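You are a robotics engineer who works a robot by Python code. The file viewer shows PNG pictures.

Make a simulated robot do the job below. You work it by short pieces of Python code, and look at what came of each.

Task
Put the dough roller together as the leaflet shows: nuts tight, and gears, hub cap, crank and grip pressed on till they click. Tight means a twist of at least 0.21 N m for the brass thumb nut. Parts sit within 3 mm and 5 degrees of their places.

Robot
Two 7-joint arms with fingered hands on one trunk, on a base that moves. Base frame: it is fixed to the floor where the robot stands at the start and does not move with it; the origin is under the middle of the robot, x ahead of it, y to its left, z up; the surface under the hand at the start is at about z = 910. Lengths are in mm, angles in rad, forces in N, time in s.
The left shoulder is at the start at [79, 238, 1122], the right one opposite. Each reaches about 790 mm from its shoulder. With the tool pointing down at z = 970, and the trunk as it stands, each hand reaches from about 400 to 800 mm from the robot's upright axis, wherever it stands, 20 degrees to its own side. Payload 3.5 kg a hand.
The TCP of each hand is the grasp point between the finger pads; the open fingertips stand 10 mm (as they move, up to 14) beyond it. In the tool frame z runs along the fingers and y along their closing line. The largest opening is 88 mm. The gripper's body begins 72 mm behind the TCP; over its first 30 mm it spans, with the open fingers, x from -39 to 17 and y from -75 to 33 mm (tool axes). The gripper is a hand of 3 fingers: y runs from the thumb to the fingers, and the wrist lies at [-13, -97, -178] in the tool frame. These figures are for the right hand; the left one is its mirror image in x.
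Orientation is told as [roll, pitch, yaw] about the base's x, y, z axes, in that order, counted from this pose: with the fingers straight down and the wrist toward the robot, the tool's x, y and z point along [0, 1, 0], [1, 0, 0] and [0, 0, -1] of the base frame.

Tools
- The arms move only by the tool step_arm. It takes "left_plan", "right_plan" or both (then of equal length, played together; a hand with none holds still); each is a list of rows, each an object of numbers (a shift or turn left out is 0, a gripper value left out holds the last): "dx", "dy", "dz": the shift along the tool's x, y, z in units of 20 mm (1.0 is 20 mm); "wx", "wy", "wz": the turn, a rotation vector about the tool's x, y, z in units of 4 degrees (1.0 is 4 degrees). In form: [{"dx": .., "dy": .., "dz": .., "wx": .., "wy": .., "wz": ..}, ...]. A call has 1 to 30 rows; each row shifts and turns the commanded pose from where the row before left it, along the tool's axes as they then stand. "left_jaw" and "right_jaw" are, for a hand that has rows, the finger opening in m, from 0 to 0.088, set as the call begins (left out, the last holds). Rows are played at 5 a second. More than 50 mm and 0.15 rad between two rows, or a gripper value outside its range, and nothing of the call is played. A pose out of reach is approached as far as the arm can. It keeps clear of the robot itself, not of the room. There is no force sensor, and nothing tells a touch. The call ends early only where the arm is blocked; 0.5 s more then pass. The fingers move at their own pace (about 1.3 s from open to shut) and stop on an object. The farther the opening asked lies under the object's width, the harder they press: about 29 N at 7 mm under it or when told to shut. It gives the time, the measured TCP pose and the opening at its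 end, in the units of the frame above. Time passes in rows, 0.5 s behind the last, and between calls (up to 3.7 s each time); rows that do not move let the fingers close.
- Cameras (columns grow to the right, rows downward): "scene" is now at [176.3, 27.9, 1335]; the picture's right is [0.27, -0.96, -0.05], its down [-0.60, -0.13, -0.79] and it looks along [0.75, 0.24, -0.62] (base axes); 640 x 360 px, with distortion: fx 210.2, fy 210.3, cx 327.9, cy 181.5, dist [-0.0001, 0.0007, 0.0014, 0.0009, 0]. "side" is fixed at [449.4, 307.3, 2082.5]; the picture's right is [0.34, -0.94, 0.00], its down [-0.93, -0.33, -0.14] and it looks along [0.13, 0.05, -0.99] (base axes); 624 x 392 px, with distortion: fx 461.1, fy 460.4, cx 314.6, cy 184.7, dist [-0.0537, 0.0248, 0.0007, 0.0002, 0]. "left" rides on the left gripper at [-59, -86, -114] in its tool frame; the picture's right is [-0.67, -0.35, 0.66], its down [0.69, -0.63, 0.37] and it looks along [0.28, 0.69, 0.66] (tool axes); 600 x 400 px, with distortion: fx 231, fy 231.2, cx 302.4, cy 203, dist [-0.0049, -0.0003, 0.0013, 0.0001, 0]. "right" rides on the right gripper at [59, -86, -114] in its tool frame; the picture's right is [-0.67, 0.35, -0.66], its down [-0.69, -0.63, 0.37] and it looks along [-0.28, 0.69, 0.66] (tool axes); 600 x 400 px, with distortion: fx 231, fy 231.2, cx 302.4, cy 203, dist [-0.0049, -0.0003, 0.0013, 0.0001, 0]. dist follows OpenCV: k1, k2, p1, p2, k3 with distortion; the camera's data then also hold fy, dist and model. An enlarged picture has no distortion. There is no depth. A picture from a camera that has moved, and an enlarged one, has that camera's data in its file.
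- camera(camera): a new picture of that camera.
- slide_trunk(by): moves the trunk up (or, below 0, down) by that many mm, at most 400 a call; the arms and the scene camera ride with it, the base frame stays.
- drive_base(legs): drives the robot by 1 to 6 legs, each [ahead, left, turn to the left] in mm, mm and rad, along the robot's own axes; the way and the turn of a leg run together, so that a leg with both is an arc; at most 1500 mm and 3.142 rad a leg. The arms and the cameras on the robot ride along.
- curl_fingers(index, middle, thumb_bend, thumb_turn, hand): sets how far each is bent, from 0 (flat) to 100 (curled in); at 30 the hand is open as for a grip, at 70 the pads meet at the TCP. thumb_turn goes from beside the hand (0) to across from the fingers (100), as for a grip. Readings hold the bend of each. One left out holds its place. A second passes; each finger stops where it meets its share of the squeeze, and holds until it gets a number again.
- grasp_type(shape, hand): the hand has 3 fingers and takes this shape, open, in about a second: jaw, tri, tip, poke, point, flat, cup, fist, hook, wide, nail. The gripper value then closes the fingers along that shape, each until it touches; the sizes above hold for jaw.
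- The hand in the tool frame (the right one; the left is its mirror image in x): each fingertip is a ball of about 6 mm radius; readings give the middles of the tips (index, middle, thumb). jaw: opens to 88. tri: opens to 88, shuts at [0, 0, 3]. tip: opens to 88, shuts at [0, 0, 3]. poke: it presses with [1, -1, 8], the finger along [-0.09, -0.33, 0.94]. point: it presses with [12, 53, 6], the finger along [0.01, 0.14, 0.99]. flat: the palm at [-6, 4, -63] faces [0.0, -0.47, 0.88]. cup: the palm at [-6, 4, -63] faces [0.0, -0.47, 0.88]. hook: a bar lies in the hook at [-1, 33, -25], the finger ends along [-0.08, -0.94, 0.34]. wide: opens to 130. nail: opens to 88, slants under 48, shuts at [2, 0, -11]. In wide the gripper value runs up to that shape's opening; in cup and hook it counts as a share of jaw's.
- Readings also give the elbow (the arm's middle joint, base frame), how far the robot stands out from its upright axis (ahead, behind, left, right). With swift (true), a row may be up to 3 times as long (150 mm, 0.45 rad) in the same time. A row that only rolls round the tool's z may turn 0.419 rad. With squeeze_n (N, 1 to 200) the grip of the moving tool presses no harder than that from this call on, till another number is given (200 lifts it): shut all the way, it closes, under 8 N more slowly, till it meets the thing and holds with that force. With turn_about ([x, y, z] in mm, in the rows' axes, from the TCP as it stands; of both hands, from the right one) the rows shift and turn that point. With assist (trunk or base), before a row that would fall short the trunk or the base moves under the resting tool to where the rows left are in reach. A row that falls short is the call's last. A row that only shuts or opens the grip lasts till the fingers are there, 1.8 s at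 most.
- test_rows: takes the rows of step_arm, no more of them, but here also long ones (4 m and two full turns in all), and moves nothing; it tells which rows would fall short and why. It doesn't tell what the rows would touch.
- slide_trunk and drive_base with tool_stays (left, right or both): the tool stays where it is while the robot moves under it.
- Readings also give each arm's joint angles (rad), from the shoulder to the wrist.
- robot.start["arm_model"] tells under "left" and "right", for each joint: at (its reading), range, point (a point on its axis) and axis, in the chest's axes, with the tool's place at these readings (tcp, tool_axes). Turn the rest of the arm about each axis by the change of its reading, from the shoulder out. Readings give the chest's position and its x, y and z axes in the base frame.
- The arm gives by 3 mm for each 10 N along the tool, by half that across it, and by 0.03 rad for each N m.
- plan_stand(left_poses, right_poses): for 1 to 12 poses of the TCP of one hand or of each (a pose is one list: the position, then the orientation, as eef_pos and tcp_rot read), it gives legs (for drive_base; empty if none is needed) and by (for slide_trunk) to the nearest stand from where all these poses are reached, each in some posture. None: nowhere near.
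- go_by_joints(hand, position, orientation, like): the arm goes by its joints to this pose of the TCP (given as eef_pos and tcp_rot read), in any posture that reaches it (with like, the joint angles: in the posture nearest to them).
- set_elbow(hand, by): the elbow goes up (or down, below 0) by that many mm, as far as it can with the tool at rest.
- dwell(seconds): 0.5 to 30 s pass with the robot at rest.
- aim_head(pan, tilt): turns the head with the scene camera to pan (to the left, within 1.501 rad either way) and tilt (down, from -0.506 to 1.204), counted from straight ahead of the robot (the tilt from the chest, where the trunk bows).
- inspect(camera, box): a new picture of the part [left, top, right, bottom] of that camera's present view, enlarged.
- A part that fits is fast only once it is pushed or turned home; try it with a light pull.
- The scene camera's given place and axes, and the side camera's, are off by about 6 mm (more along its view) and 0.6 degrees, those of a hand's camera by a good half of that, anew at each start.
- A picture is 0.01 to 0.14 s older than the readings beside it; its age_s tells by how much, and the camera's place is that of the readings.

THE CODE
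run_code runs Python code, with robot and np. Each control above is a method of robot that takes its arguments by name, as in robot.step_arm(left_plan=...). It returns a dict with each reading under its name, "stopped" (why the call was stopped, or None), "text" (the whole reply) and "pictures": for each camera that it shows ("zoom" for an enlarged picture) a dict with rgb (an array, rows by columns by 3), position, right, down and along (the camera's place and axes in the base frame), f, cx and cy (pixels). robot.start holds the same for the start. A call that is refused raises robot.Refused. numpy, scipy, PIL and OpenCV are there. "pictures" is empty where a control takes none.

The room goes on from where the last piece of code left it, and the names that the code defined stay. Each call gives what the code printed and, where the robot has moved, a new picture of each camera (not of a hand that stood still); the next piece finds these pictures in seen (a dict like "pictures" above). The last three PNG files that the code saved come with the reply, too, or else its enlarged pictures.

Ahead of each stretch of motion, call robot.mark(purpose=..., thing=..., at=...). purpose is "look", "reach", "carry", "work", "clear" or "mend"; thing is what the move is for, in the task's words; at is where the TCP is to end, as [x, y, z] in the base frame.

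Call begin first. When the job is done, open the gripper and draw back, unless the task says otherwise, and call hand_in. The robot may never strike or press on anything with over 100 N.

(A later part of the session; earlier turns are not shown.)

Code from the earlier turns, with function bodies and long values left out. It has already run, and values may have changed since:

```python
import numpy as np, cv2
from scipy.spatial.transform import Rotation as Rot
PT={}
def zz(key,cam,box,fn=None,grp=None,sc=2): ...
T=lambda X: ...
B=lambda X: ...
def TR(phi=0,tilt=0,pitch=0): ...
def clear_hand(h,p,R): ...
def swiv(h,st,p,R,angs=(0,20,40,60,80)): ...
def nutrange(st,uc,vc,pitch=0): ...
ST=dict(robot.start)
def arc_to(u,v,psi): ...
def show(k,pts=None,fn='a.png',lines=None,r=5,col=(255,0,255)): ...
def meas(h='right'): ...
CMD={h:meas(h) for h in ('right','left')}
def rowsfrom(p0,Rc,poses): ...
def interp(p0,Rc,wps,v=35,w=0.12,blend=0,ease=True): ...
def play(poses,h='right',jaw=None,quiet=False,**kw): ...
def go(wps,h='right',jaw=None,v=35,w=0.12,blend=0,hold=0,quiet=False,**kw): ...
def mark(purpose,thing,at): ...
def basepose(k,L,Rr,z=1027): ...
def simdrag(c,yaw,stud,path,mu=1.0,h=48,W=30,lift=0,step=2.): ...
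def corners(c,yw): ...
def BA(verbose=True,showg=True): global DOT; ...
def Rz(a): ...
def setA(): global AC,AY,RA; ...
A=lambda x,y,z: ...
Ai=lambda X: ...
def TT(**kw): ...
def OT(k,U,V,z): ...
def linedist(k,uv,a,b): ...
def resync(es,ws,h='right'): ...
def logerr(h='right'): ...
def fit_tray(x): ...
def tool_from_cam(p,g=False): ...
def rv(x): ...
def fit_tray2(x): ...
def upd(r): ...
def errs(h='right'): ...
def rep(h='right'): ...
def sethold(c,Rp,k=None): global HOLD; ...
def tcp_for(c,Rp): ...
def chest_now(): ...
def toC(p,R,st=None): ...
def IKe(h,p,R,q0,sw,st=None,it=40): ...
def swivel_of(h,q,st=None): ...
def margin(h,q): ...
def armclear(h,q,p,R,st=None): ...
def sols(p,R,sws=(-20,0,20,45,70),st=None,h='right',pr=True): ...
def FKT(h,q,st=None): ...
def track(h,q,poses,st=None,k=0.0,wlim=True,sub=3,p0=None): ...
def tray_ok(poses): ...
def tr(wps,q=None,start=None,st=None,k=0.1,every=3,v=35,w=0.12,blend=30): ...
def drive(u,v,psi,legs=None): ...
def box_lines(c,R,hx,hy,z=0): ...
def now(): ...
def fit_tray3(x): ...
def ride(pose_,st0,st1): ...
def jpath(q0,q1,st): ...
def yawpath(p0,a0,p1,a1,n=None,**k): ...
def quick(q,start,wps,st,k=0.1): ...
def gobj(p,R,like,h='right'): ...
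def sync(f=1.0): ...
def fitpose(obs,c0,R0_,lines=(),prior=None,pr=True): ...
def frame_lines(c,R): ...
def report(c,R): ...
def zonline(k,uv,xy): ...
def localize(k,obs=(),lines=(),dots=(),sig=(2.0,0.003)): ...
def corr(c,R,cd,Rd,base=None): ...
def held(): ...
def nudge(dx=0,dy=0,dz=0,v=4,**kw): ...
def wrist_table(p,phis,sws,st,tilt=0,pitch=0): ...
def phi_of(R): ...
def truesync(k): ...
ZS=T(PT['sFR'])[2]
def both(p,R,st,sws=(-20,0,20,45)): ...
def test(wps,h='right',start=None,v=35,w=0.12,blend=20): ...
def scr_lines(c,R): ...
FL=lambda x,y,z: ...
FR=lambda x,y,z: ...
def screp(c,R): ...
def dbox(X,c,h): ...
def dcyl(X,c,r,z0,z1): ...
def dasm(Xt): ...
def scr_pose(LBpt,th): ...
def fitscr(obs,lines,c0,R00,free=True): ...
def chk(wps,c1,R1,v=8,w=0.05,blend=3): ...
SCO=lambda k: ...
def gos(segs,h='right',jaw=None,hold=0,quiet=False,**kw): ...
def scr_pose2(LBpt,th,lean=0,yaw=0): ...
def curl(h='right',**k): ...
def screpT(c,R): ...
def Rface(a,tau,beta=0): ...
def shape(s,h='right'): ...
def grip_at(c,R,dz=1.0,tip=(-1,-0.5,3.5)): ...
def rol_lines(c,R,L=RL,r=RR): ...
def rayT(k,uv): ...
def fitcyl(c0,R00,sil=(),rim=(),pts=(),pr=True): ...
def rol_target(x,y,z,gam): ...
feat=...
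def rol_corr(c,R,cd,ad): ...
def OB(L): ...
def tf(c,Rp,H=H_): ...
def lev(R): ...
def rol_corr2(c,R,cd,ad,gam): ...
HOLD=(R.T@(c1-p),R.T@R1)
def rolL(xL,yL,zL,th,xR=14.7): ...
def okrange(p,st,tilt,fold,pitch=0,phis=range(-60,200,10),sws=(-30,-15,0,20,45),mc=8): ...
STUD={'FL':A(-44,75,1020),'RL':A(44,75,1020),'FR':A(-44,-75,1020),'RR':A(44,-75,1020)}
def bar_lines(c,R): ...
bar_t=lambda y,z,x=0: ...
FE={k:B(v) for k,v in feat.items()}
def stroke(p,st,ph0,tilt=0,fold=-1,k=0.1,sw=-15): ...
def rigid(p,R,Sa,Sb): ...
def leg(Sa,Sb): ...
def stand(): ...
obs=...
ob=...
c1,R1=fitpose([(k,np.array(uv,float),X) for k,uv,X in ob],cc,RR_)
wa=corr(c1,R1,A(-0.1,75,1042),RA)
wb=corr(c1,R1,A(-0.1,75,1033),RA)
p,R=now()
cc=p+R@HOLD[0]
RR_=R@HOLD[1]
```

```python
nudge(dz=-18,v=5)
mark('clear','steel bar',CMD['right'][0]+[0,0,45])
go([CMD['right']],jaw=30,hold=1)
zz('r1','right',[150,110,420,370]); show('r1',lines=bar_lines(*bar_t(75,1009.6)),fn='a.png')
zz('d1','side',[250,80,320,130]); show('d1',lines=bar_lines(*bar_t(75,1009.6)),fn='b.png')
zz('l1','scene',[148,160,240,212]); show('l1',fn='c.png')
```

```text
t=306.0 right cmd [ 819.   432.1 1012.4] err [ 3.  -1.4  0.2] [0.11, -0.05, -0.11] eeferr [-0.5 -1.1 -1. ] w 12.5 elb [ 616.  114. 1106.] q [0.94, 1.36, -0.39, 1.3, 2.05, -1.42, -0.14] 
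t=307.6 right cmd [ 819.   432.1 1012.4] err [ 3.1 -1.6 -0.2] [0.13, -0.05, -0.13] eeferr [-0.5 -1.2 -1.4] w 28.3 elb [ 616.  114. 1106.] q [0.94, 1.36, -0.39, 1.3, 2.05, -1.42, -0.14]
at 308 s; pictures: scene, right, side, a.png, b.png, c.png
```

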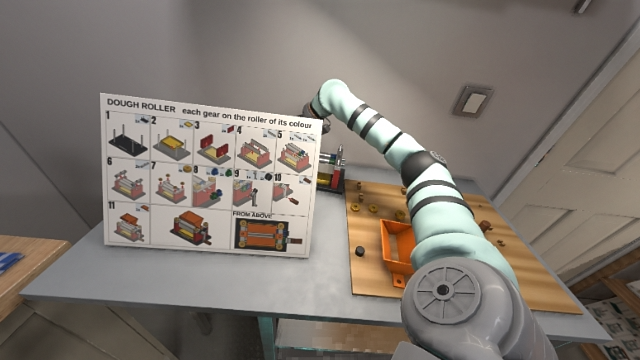

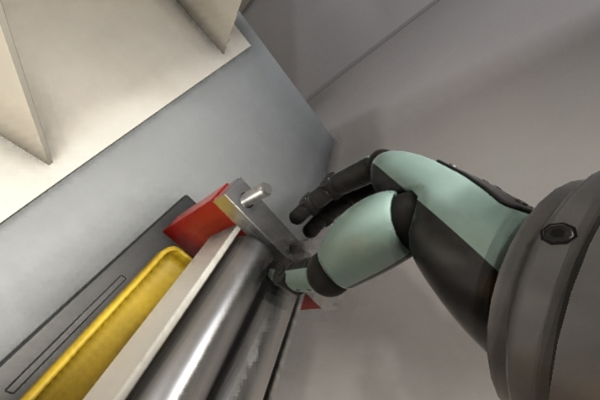

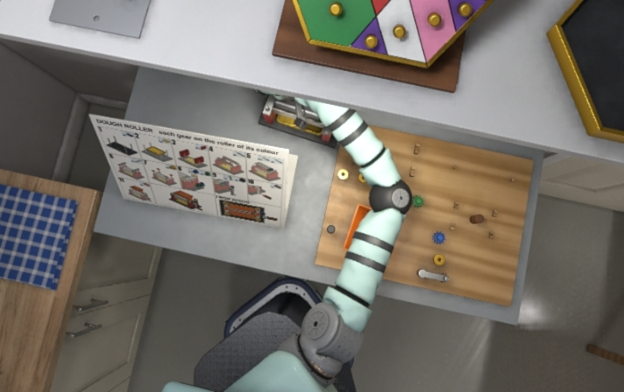

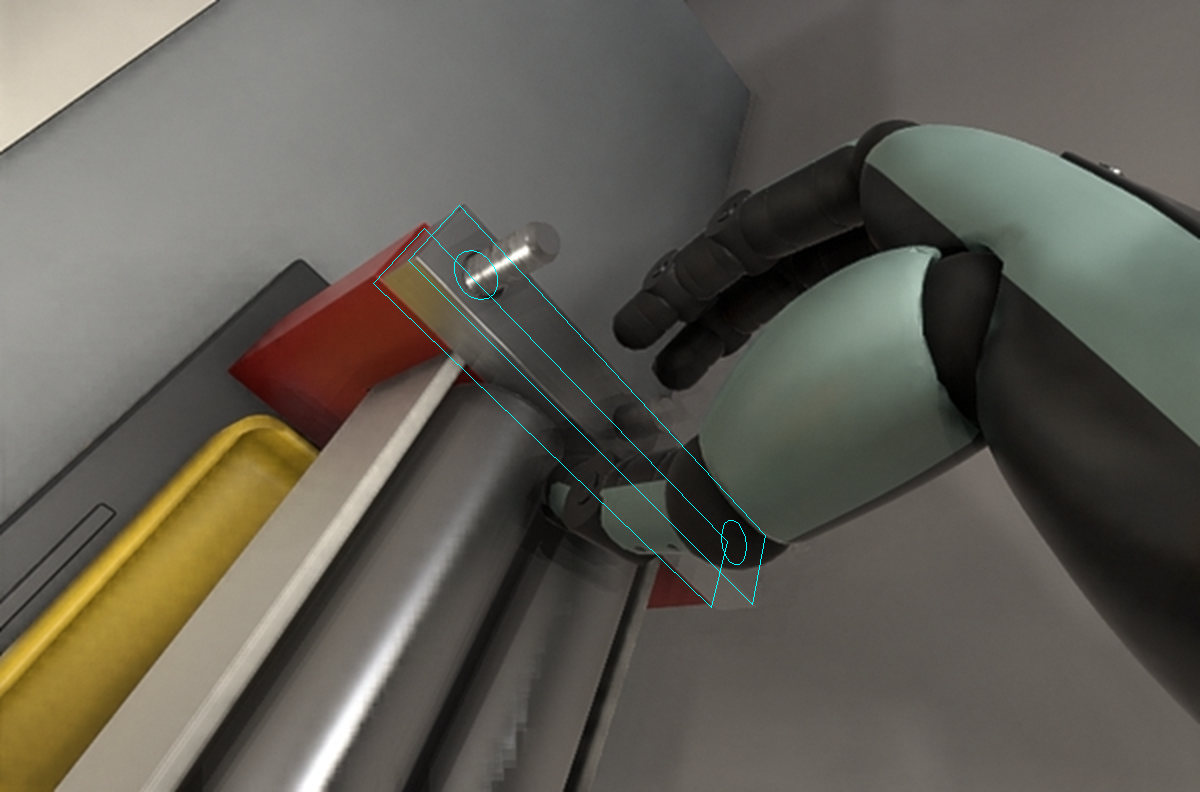

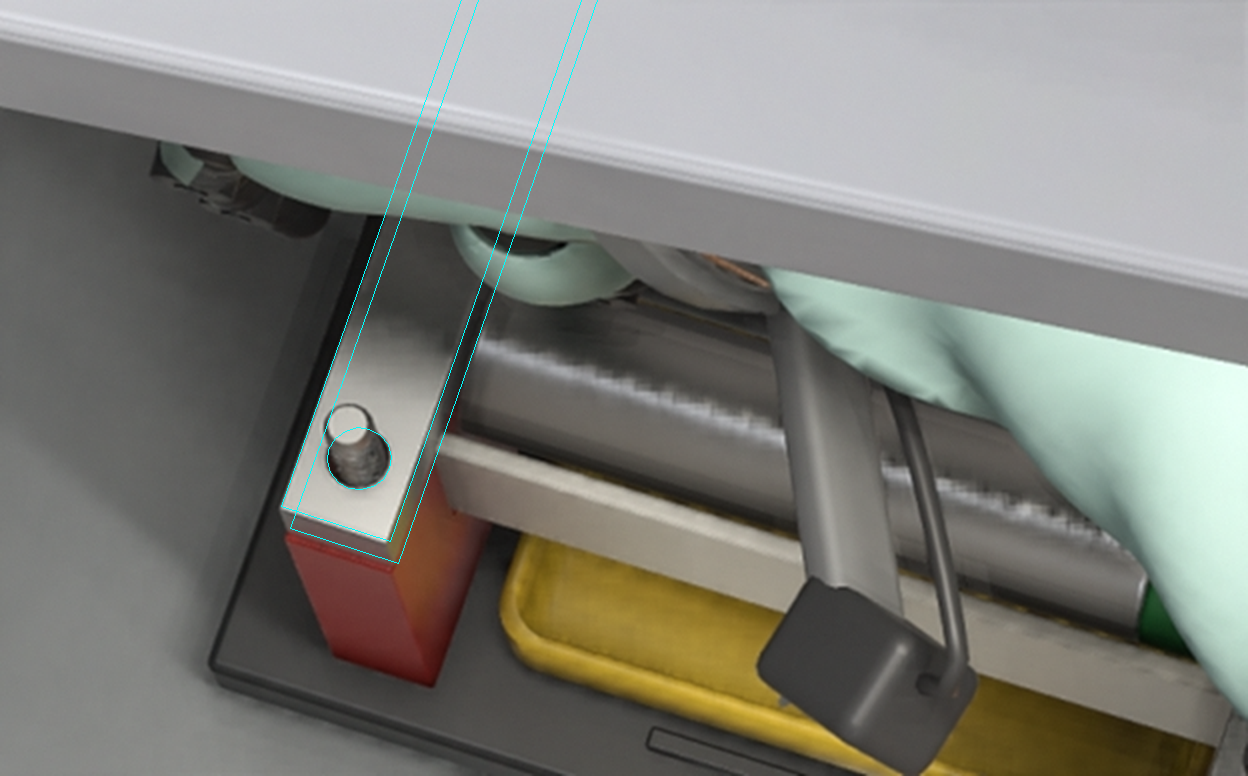

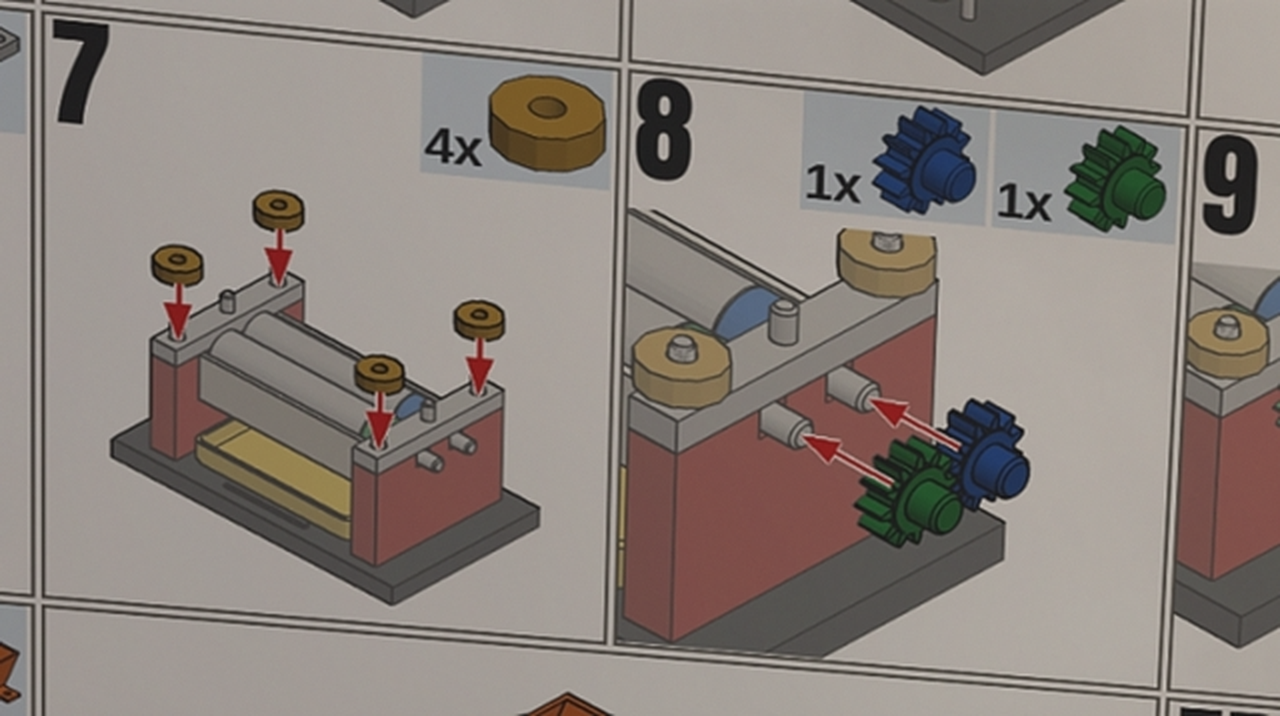

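```python
NR,NH=14.0,13.0
def nut_lines(c,R=np.eye(3),r=None):
    r=r or NR; th=np.linspace(0,2*np.pi,25)
    return [[B(c+R@np.array([rr*np.cos(t),rr*np.sin(t),z])) for t in th] for rr,z in [(r,0),(r,-NH),(4.3,0)]]
N={n:T(PT[n]) for n in ['n1','n2','n3','n4']}; print(N)
L=sum([nut_lines(N[n]) for n in N],[])
zz('d1','side',[330,160,375,190]); show('d1',lines=L,fn='a.png')
zz('s1','scene',[340,190,410,230]); show('s1',lines=L,fn='b.png')
p0,R0c=CMD['right']
for ph in (70,90,110):
    w1=[(p0+[0,0,45],R0c),(A(-20,-130,1055),TR(ph*0.5+35,-4)),(N['n1']+[0,0,40],TR(ph,-3)),(N['n1'],TR(ph,-3))]
    test(w1,blend=15)
```

```text
{'n1': array([675.6, 221.7, 933.5]), 'n2': array([678.9, 168.8, 933.4]), 'n3': array([666.6,  92.4, 933.5]), 'n4': array([517.1, -54.4, 933.4])}
14 rows: every row is in reach | hand clr 51
    k 0.0 e0.03 st0.56 c51 [0.9, 2.3, -1.4, 2.2, 2.6, -0.4, -0.8]
    k 0.1 e0.00 st0.52 c15 [-0.4, 1.1, 0.8, 2.1, 1.9, -1.6, 0.2]
    k 0.3 e0.00 st0.36 c3 [-0.3, 1.0, 0.8, 2.1, 1.9, -1.6, 0.2]
14 rows: every row is in reach | hand clr 52
    k 0.0 e0.00 st0.44 c35 [-0.4, 1.2, 0.7, 2.0, 2.2, -1.6, -0.2]
    k 0.1 e0.00 st0.37 c21 [-0.3, 1.1, 0.7, 2.0, 2.2, -1.7, -0.2]
    k 0.3 e0.00 st0.29 c11 [-0.3, 1.1, 0.7, 2.0, 2.2, -1.7, -0.2]
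14 rows: every row is in reach | hand clr 52
    k 0.0 e0.00 st0.46 c52 [-0.3, 1.3, 0.7, 1.8, 2.4, -1.7, -0.5]
    k 0.1 e0.00 st0.33 c37 [-0.2, 1.2, 0.7, 1.8, 2.4, -1.8, -0.5]
    k 0.3 e0.00 st0.24 c31 [-0.2, 1.2, 0.7, 1.8, 2.4, -1.8, -0.5]
at 308 s; pictures: scene, side, a.png, b.png
```

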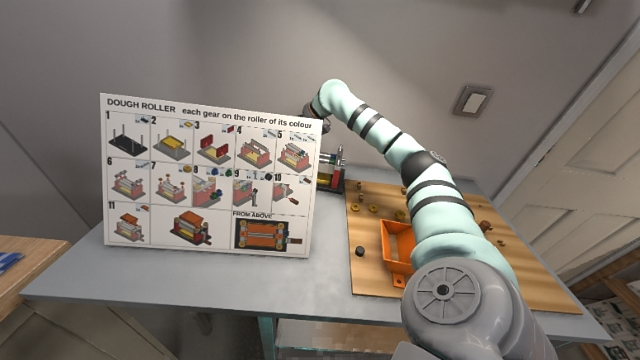

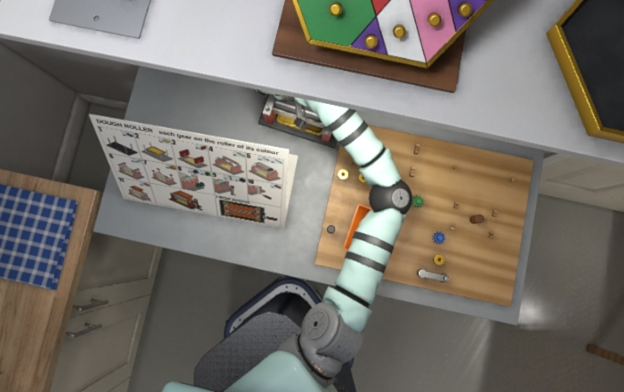

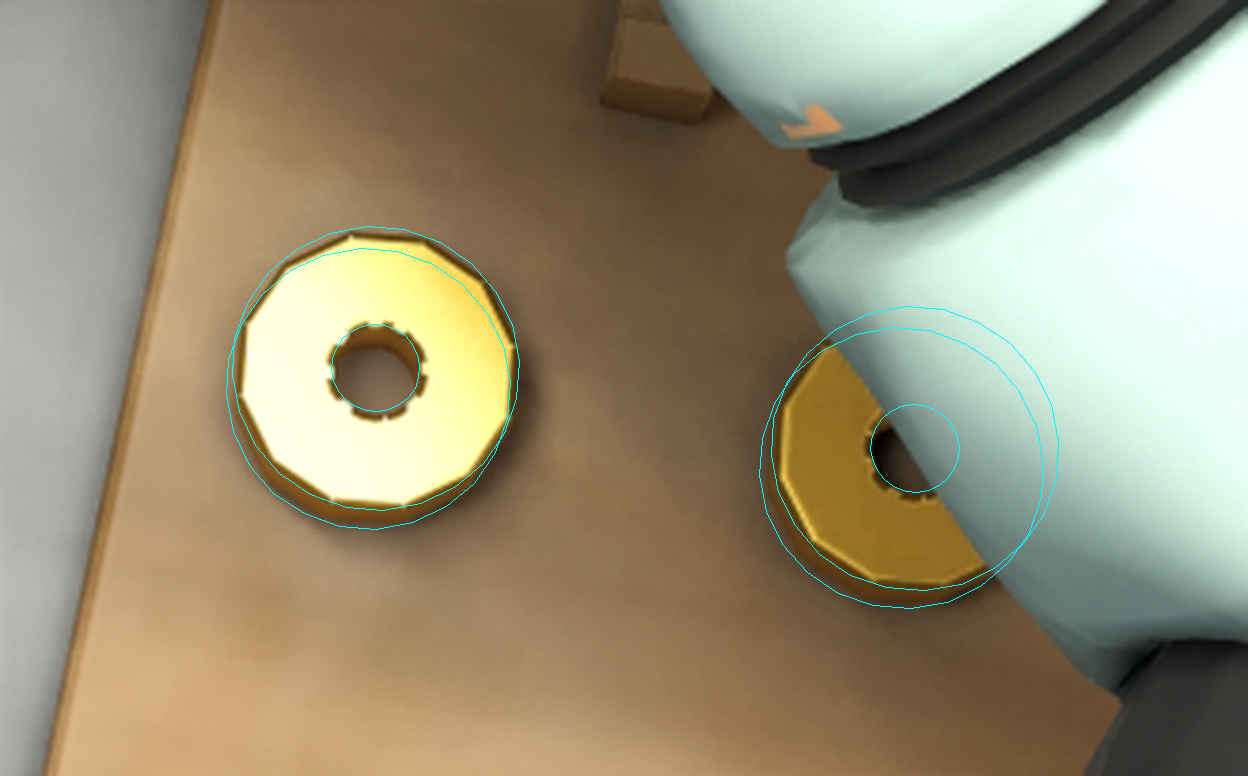

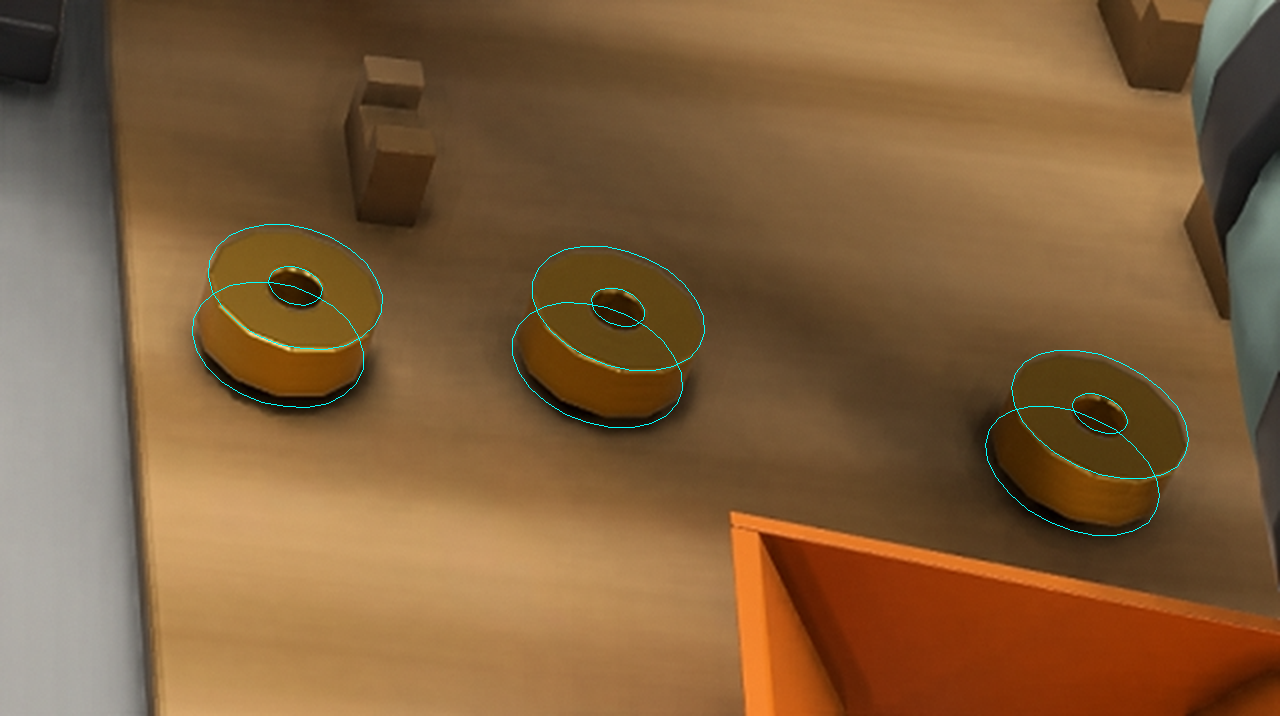

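```python
NR,NH=13.6,11.5
TIP=np.array([-1.0,0,3.0])
def nut_grip(c,ph,tilt=-3,dz=-5.0):
    R=TR(ph,tilt); return np.array(c)+[0,0,dz]-R@TIP,R
pn,Rn=nut_grip(N['n1'],110)
w1=[(p0+[0,0,45],R0c),(A(-20,-130,1055),TR(95,-4)),(pn+[12,0,60],Rn),(pn+[0,0,32],Rn)]
test(w1,v=28,blend=15)
ps=interp(*CMD['right'],w1,v=28,w=0.1,blend=15)
mark('reach','brass nut',pn)
play(ps+[ps[-1]],jaw=38)
L=sum([nut_lines(N[n]) for n in N],[])
zz('r1','right',[130,130,400,370]); show('r1',lines=L,fn='a.png')
zz('d1','side',[320,150,380,190]); show('d1',lines=L,fn='b.png')
p,R=now(); print(p-pn,[ (Rn.T@(p+R@np.array(t)-N['n1'])).round(1) for t in ST['right_fingertips']])
```

```text
16 rows: every row is in reach | hand clr 53
    k 0.0 e0.00 st0.46 c52 [-0.3, 1.3, 0.7, 1.8, 2.5, -1.7, -0.5]
    k 0.1 e0.00 st0.31 c52 [-0.3, 1.3, 0.7, 1.8, 2.5, -1.8, -0.4]
    k 0.3 e0.00 st0.21 c47 [-0.2, 1.3, 0.7, 1.8, 2.5, -1.9, -0.4]
t=311.4 right cmd [674.5 221.3 963.4] err [-1.8 -0.9  0.7] [0.07, -0.08, -0.22] eeferr [-2.2 -2.9 -0.4] w 34.9 elb [ 507.  -57. 1052.] q [-0.3, 1.26, 0.76, 1.84, 2.51, -1.86, -0.41] 
[-1.8 -0.9 32.7] [array([  6.7,  24.3, -26.7]), array([ -7.6,  24.5, -26.9]), array([  1.5, -25.4, -27.4])]
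at 311 s; pictures: scene, right, side, a.png, b.png
```

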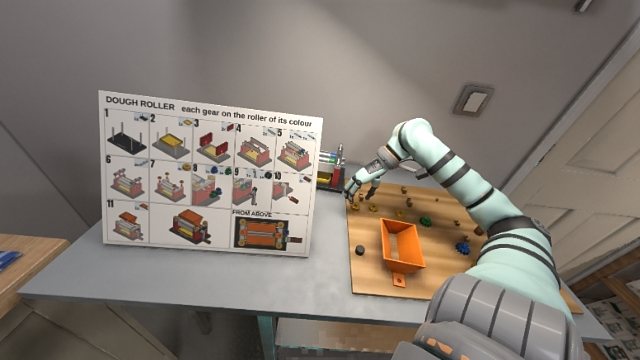

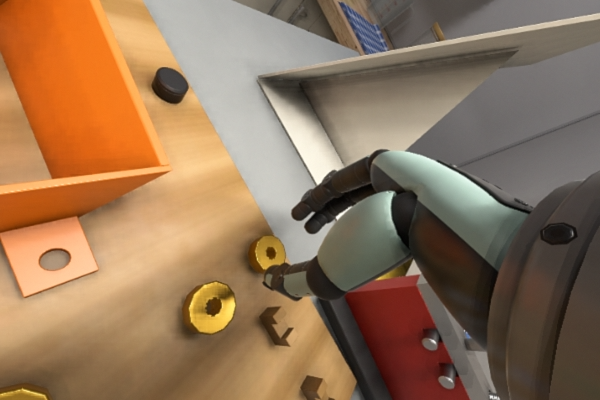

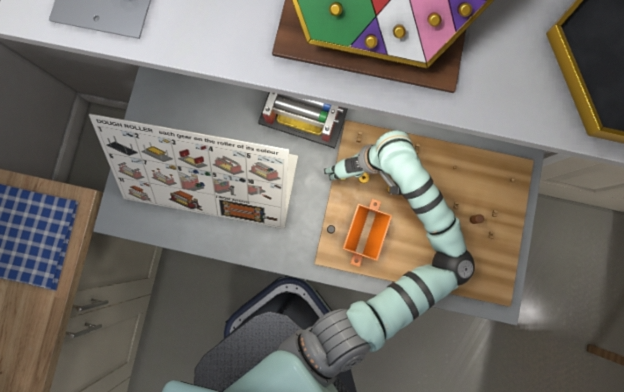

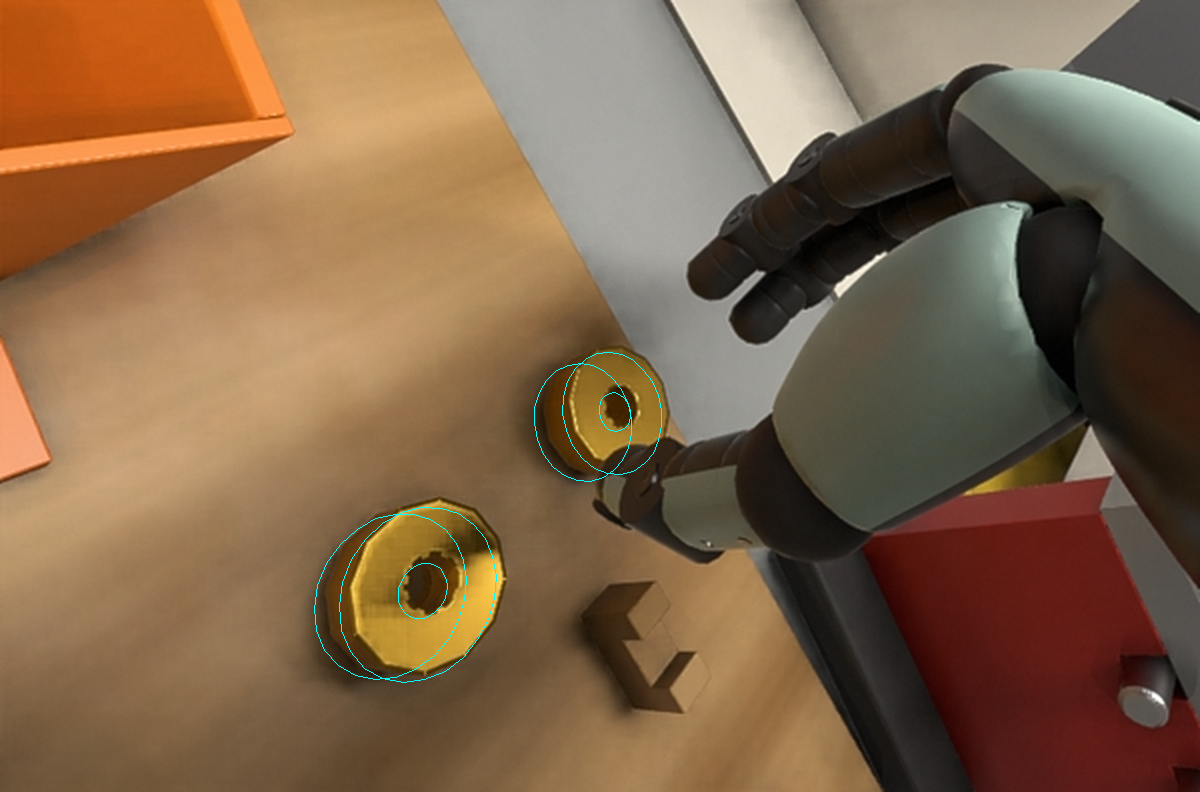

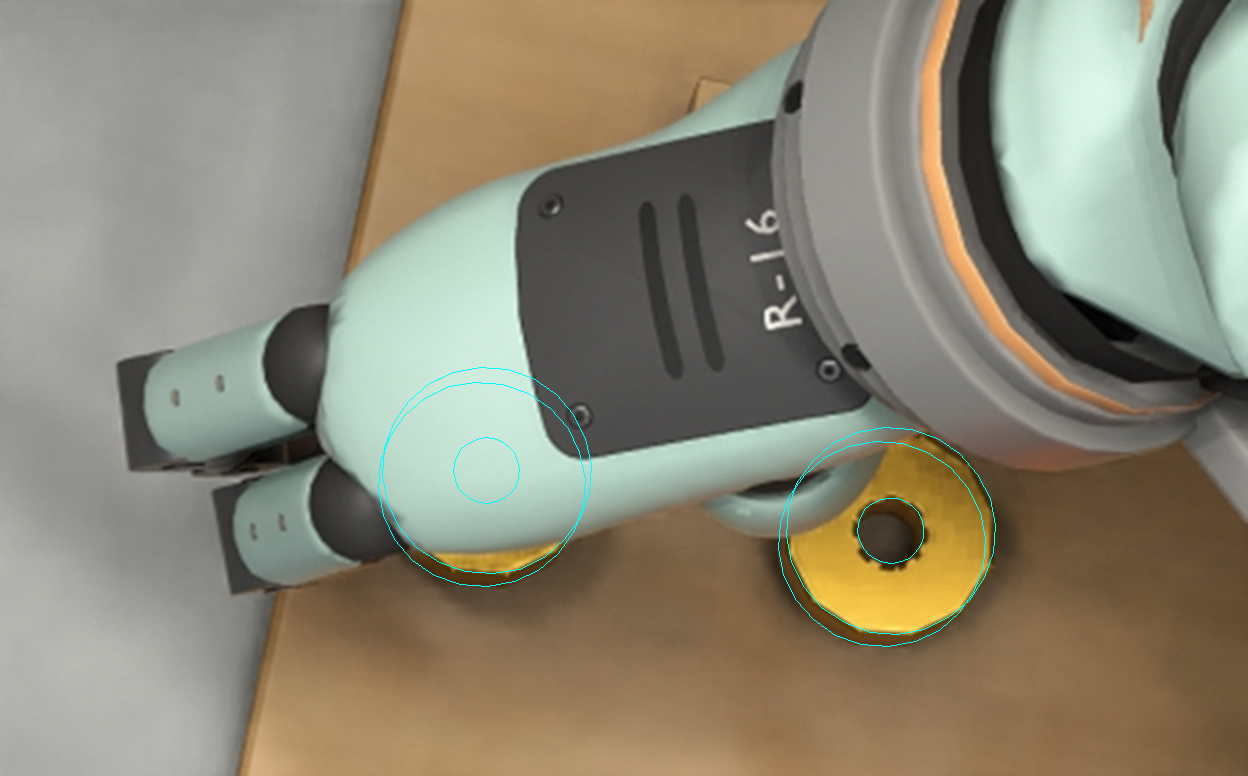

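```python
localize('r1',obs=OB([('r1',(621,407),N['n1']),('r1',(431,583),N['n2'])]),sig=(1.5,0.002))
p,R=tool_from_cam('r1',True); off=p-CMD['right'][0]; print(off)
pc=pn-off*[1,1,0.3]
go([(pc,Rn)],v=11,hold=1)
p,R=now(); print([ (Rn.T@(p+R@np.array(t)-N['n1'])).round(1) for t in ST['right_fingertips']])
go([(pc,Rn)],jaw=12,hold=3,squeeze_n=10)
print(ST['right_fingertips'])
HOLD=(Rn.T@(N['n1']-pn),Rn.T@np.eye(3))
mark('carry','brass nut',A(-44,-75,1030))
go([(pc+[0,0,35],Rn)],v=12)
p,R=now(); cc=p+R@HOLD[0]; RR_=R@HOLD[1]; print(ST['right_fingertips'])
zz('r1','right',[240,195,360,295]); show('r1',lines=nut_lines(cc,RR_),fn='a.png')
zz('s1','scene',[335,170,405,220]); show('s1',lines=nut_lines(cc,RR_),fn='b.png')
```

```text
loc [ 0.3 -1.3 -0.8] [-0.03, -0.0, 0.0] res [-1. -0.  0.  0.]
[-1.5 -2.3 -0.1]
t=312.5 right cmd [676.  223.5 931.4] err [ 0.3 -1.4  0.6] [0.14, 0.19, -0.32] eeferr [-1.1 -0.9 -0.1] w 34.9 elb [ 502.  -49. 1033.] q [-0.26, 1.21, 0.68, 1.83, 2.44, -1.82, -0.46] 
[array([ 4.4, 24.8,  5.4]), array([-9.9, 25. ,  5.3]), array([ -0.7, -25. ,   4.9])]
t=313.8 right cmd [676.  223.5 931.4] err [ 0.4  0.2 -1.5] [0.12, 0.05, -0.29] eeferr [-0.2 -0.5  0.9] w 23.3 elb [ 502.  -49. 1033.] q [-0.26, 1.21, 0.68, 1.83, 2.43, -1.82, -0.46] 
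[[6.3, 16.6, 2.8], [-8.7, 17.4, 2.9], [0.1, -17.6, 1.6]]
t=315.0 right cmd [676.  223.5 966.4] err [ 1.6 -0.5  0.5] [-0.05, 0.14, -0.29] eeferr [-0.3 -0.8  1.2] w 23.2 elb [ 510.  -54. 1056.] q [-0.28, 1.28, 0.75, 1.82, 2.52, -1.85, -0.42] 
[[6.3, 16.6, 2.8], [-8.7, 17.4, 2.9], [0.1, -17.6, 1.6]]
at 315 s; pictures: scene, right, side, a.png, b.png
```

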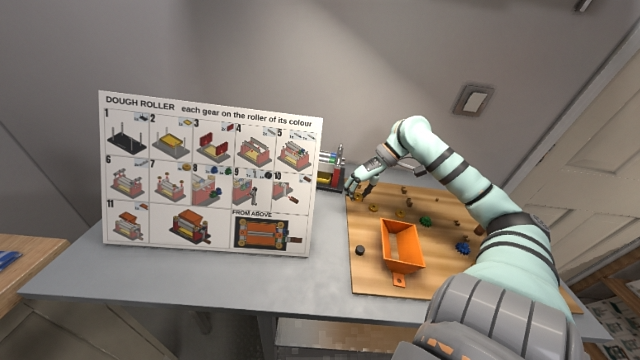

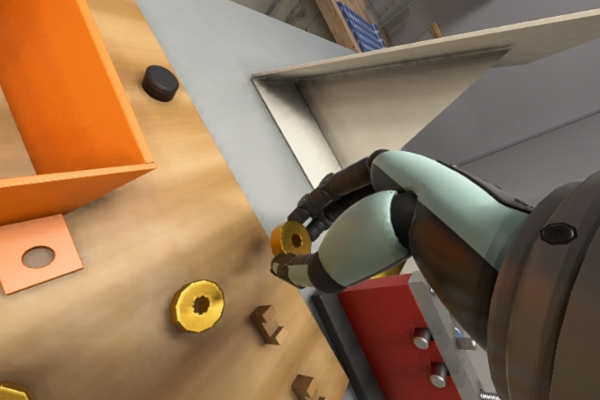

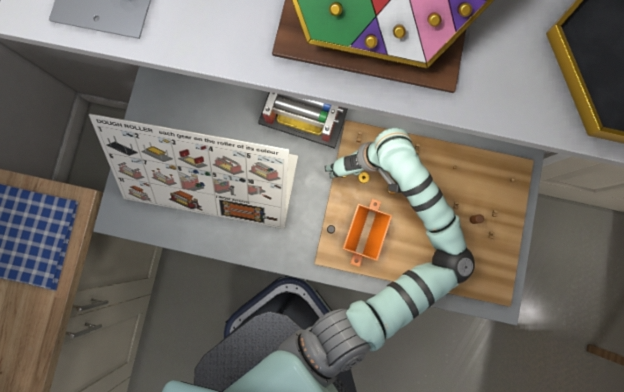

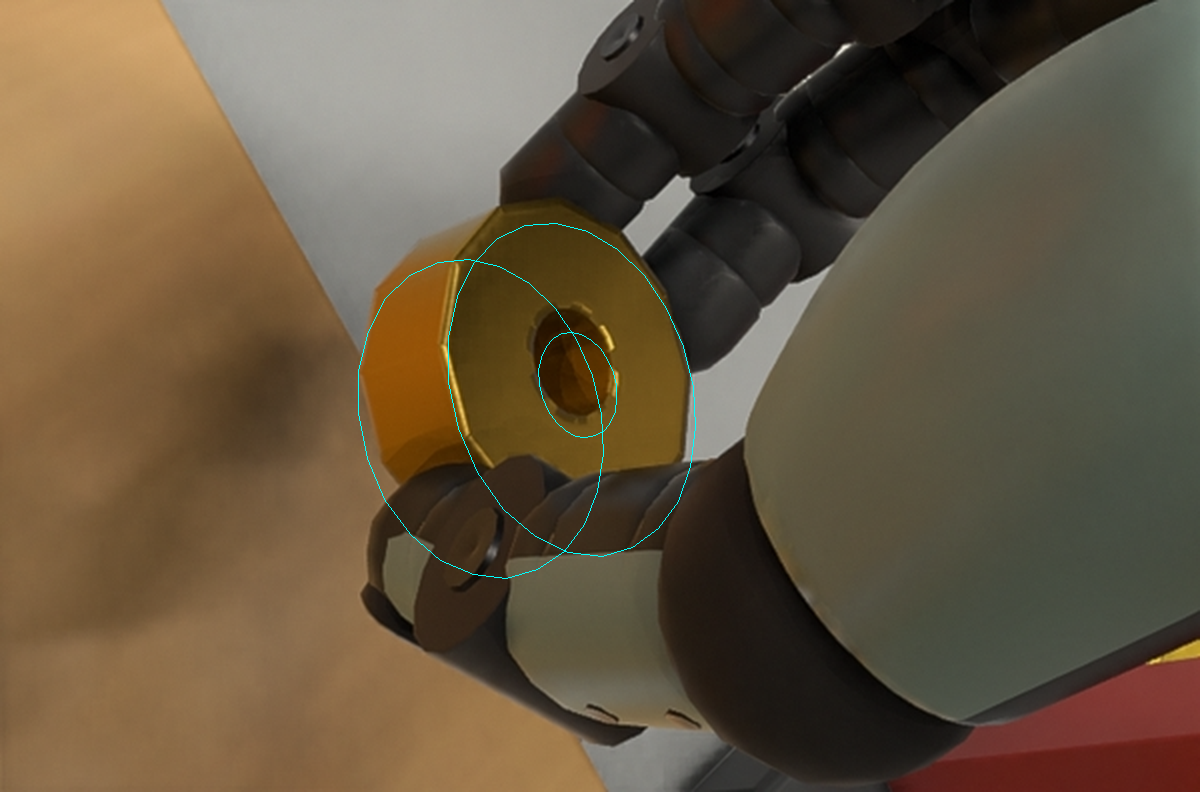

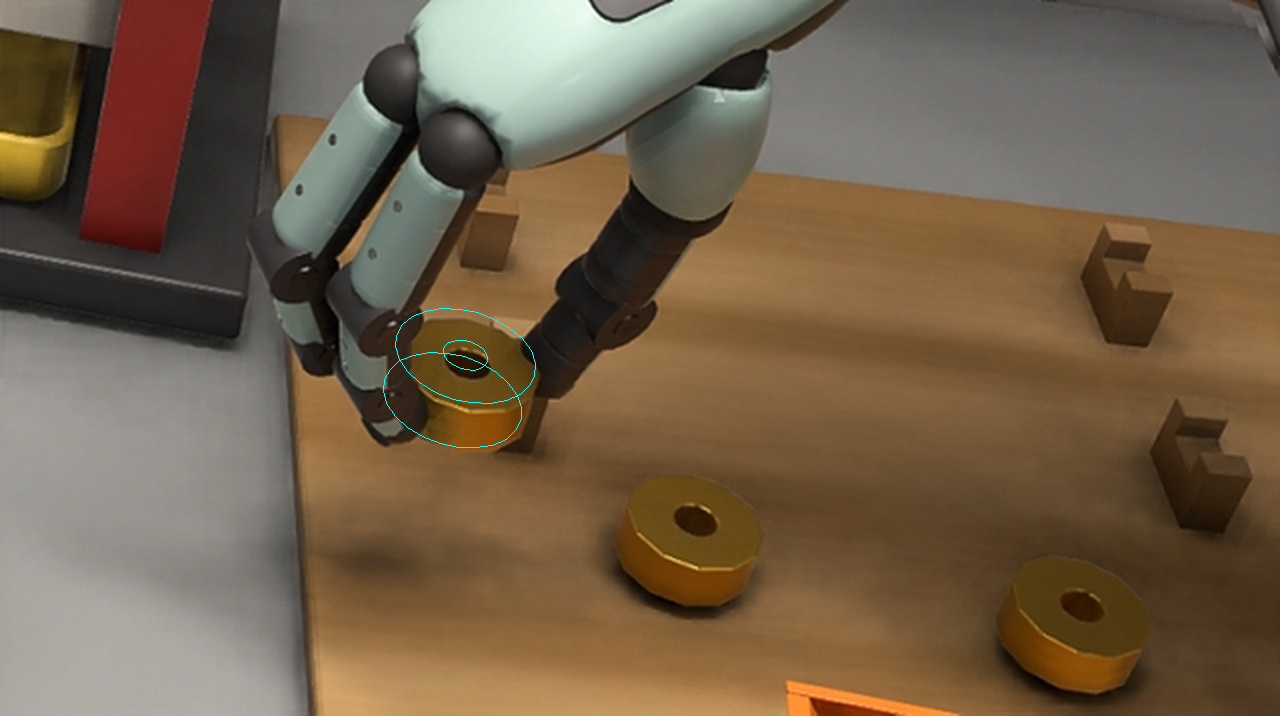

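```python
YUP=np.array([[1,0,0],[0,0,-1],[0,1,0.]])   # local y = up
ring=[('r1',uv,0,13.7) for uv in [(441,345),(455,262),(500,207),(560,199),(623,232),(668,297),(690,378),(686,450),(470,436)]]
c1,R1=fitcyl(cc,RR_@YUP,rim=ring+[('r1',uv,-10.5,13.7) for uv in [(375,293),(363,372),(383,462),(420,240)]],pts=[('r1',(573,362),0)])
R1=R1@YUP.T; sethold(c1,R1); print(HOLD[0],R1[:,2].round(3).tolist())
def nut_t(stud,z,ph,tilt=-3):
    R=TR(ph,tilt); return np.array([stud[0],stud[1],z])-R@HOLD[0],R
ph_,Rh=nut_t(STUD['FR'],1047,118)
w2=[(CMD['right'][0]+[10,5,70],CMD['right'][1]),(ph_+[-12,-8,18],Rh),(ph_,Rh)]
test(w2,v=25,blend=10)
go(w2,v=25,blend=10,hold=1)
p,R=now(); cc=p+R@HOLD[0]; RR_=R@HOLD[1]; print(ST['right_fingertips'],Ai(cc))
zz('r1','right',[210,190,370,330]); show('r1',FE,lines=nut_lines(cc,RR_)+bar_lines(*bar_t(-75,1009.6)),fn='a.png')
zz('s1','scene',[312,120,372,180]); show('s1',FE,lines=nut_lines(cc,RR_)+bar_lines(*bar_t(-75,1009.6)),fn='b.png')
zz('d1','side',[305,95,365,140]); show('d1',FE,lines=nut_lines(cc,RR_),fn='c.png')
```

```text
cyl [676.83, 224.31, 969.17, -0.14, -0.32] res [ 0.2  0.   0.1 -0.   0.1 -0.1 -0.1  0.1 -0.1 -0.  -0.2  0.   0.1 -0.1  0.2  0.1]
[ 0.2  1.4 -2.2] [0.008, 0.003, 1.0]
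9 rows: every row is in reach | hand clr 60
    k 0.0 e0.00 st0.39 c60 [0.6, 1.6, -0.1, 1.3, 2.8, -2.0, -0.6]
    k 0.1 e0.00 st0.36 c60 [0.6, 1.6, -0.0, 1.3, 2.8, -2.0, -0.5]
    k 0.3 e0.00 st0.33 c60 [0.6, 1.6, -0.0, 1.3, 2.8, -2.1, -0.5]
t=317.4 right cmd [ 764.7  282.  1044.8] err [ 0.1 -0.2 -1.1] [-0.11, 0.06, -0.41] eeferr [-0.   0.1 -0. ] w 22.4 elb [ 584.   36. 1143.] q [0.53, 1.62, -0.04, 1.28, 2.81, -1.99, -0.58] 
[[5.2, 16.9, 2.8], [-9.6, 15.9, 2.8], [0.1, -17.6, 1.6]] [ -43.9  -75.2 1045.9]
at 317 s; pictures: scene, right, side, a.png, b.png, c.png
```

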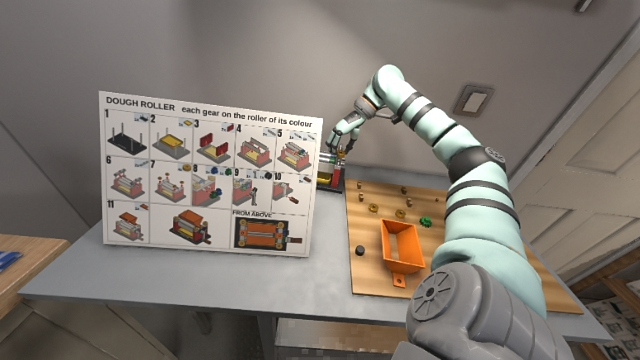

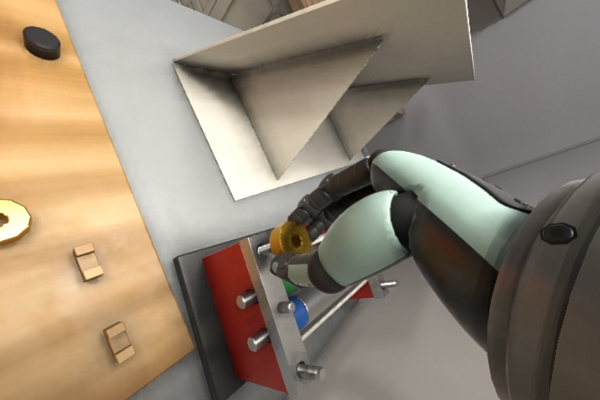

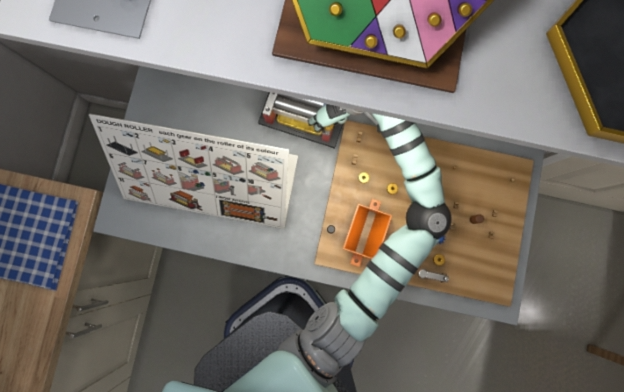

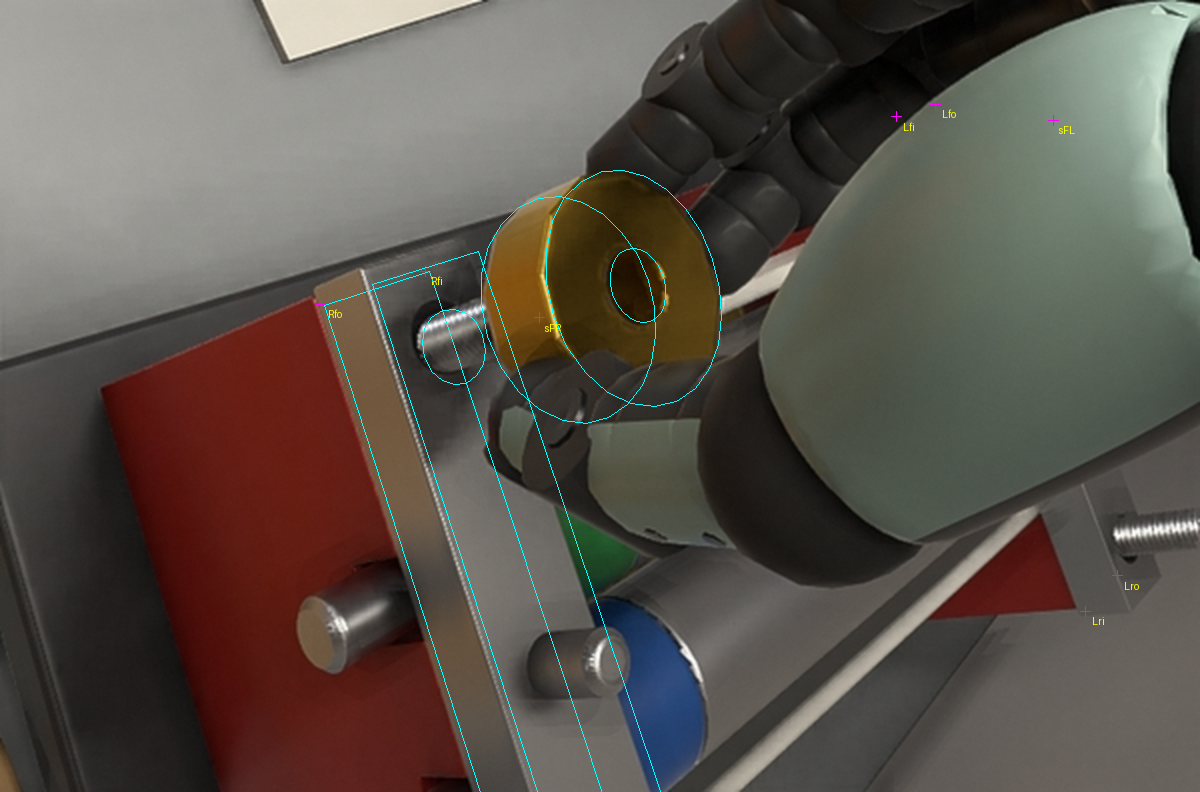

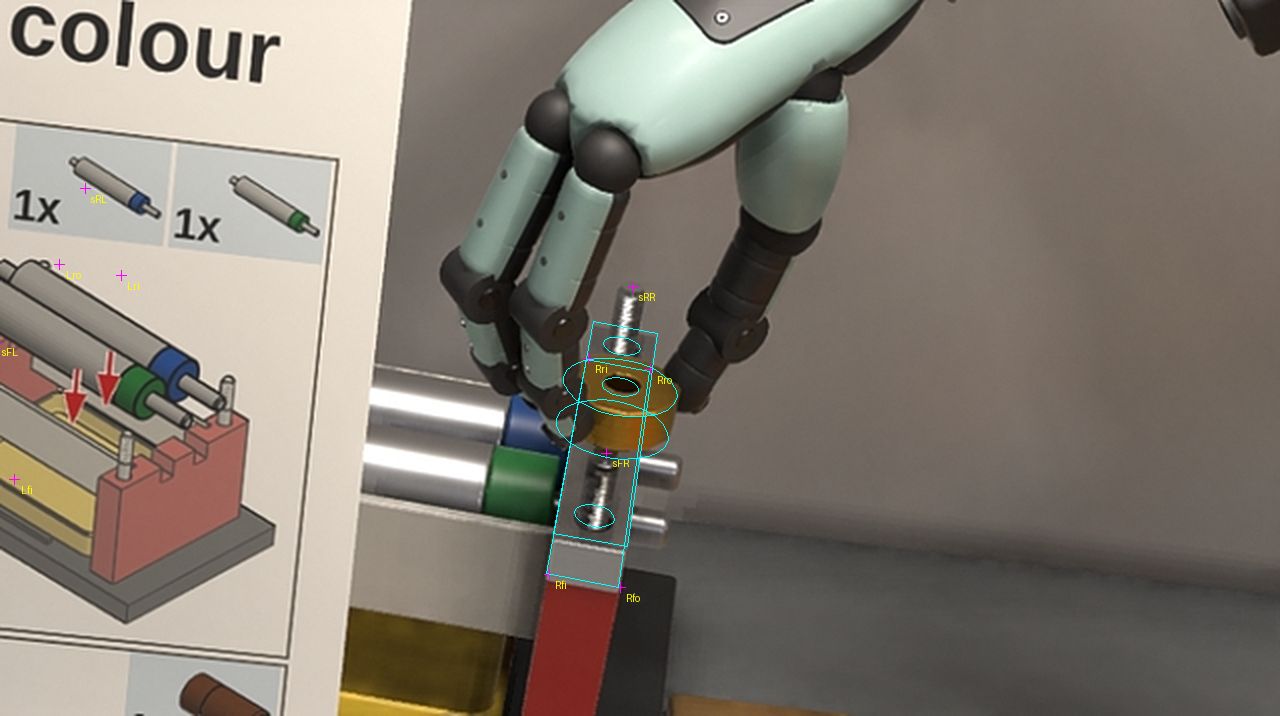

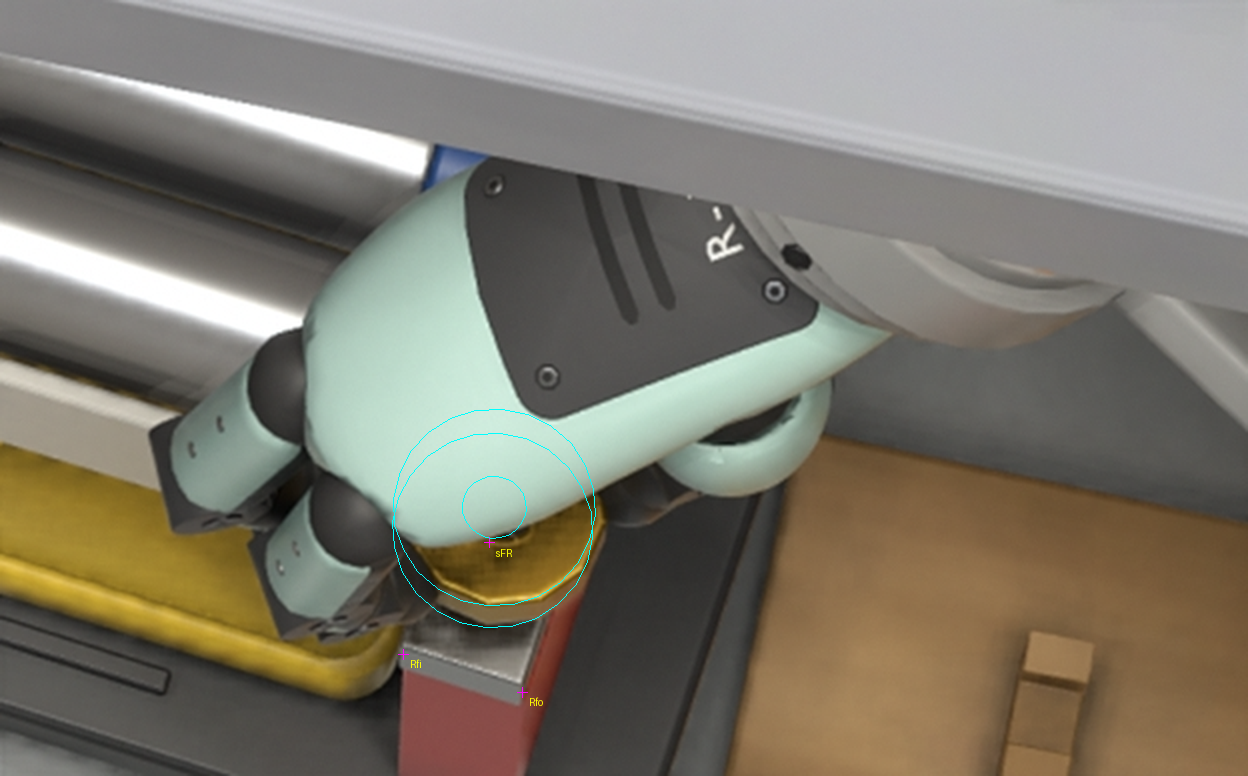

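```python
zz('r1a','right',[235,215,325,280]); show('r1a',fn='a.png')
zz('r1b','right',[270,270,410,395]); show('r1b',FE,fn='b.png')
zz('s1','scene',[328,143,356,178]); show('s1',FE,lines=nut_lines(cc,RR_),fn='c.png')
```

```text
at 317 s; pictures: a.png, b.png, c.png
```

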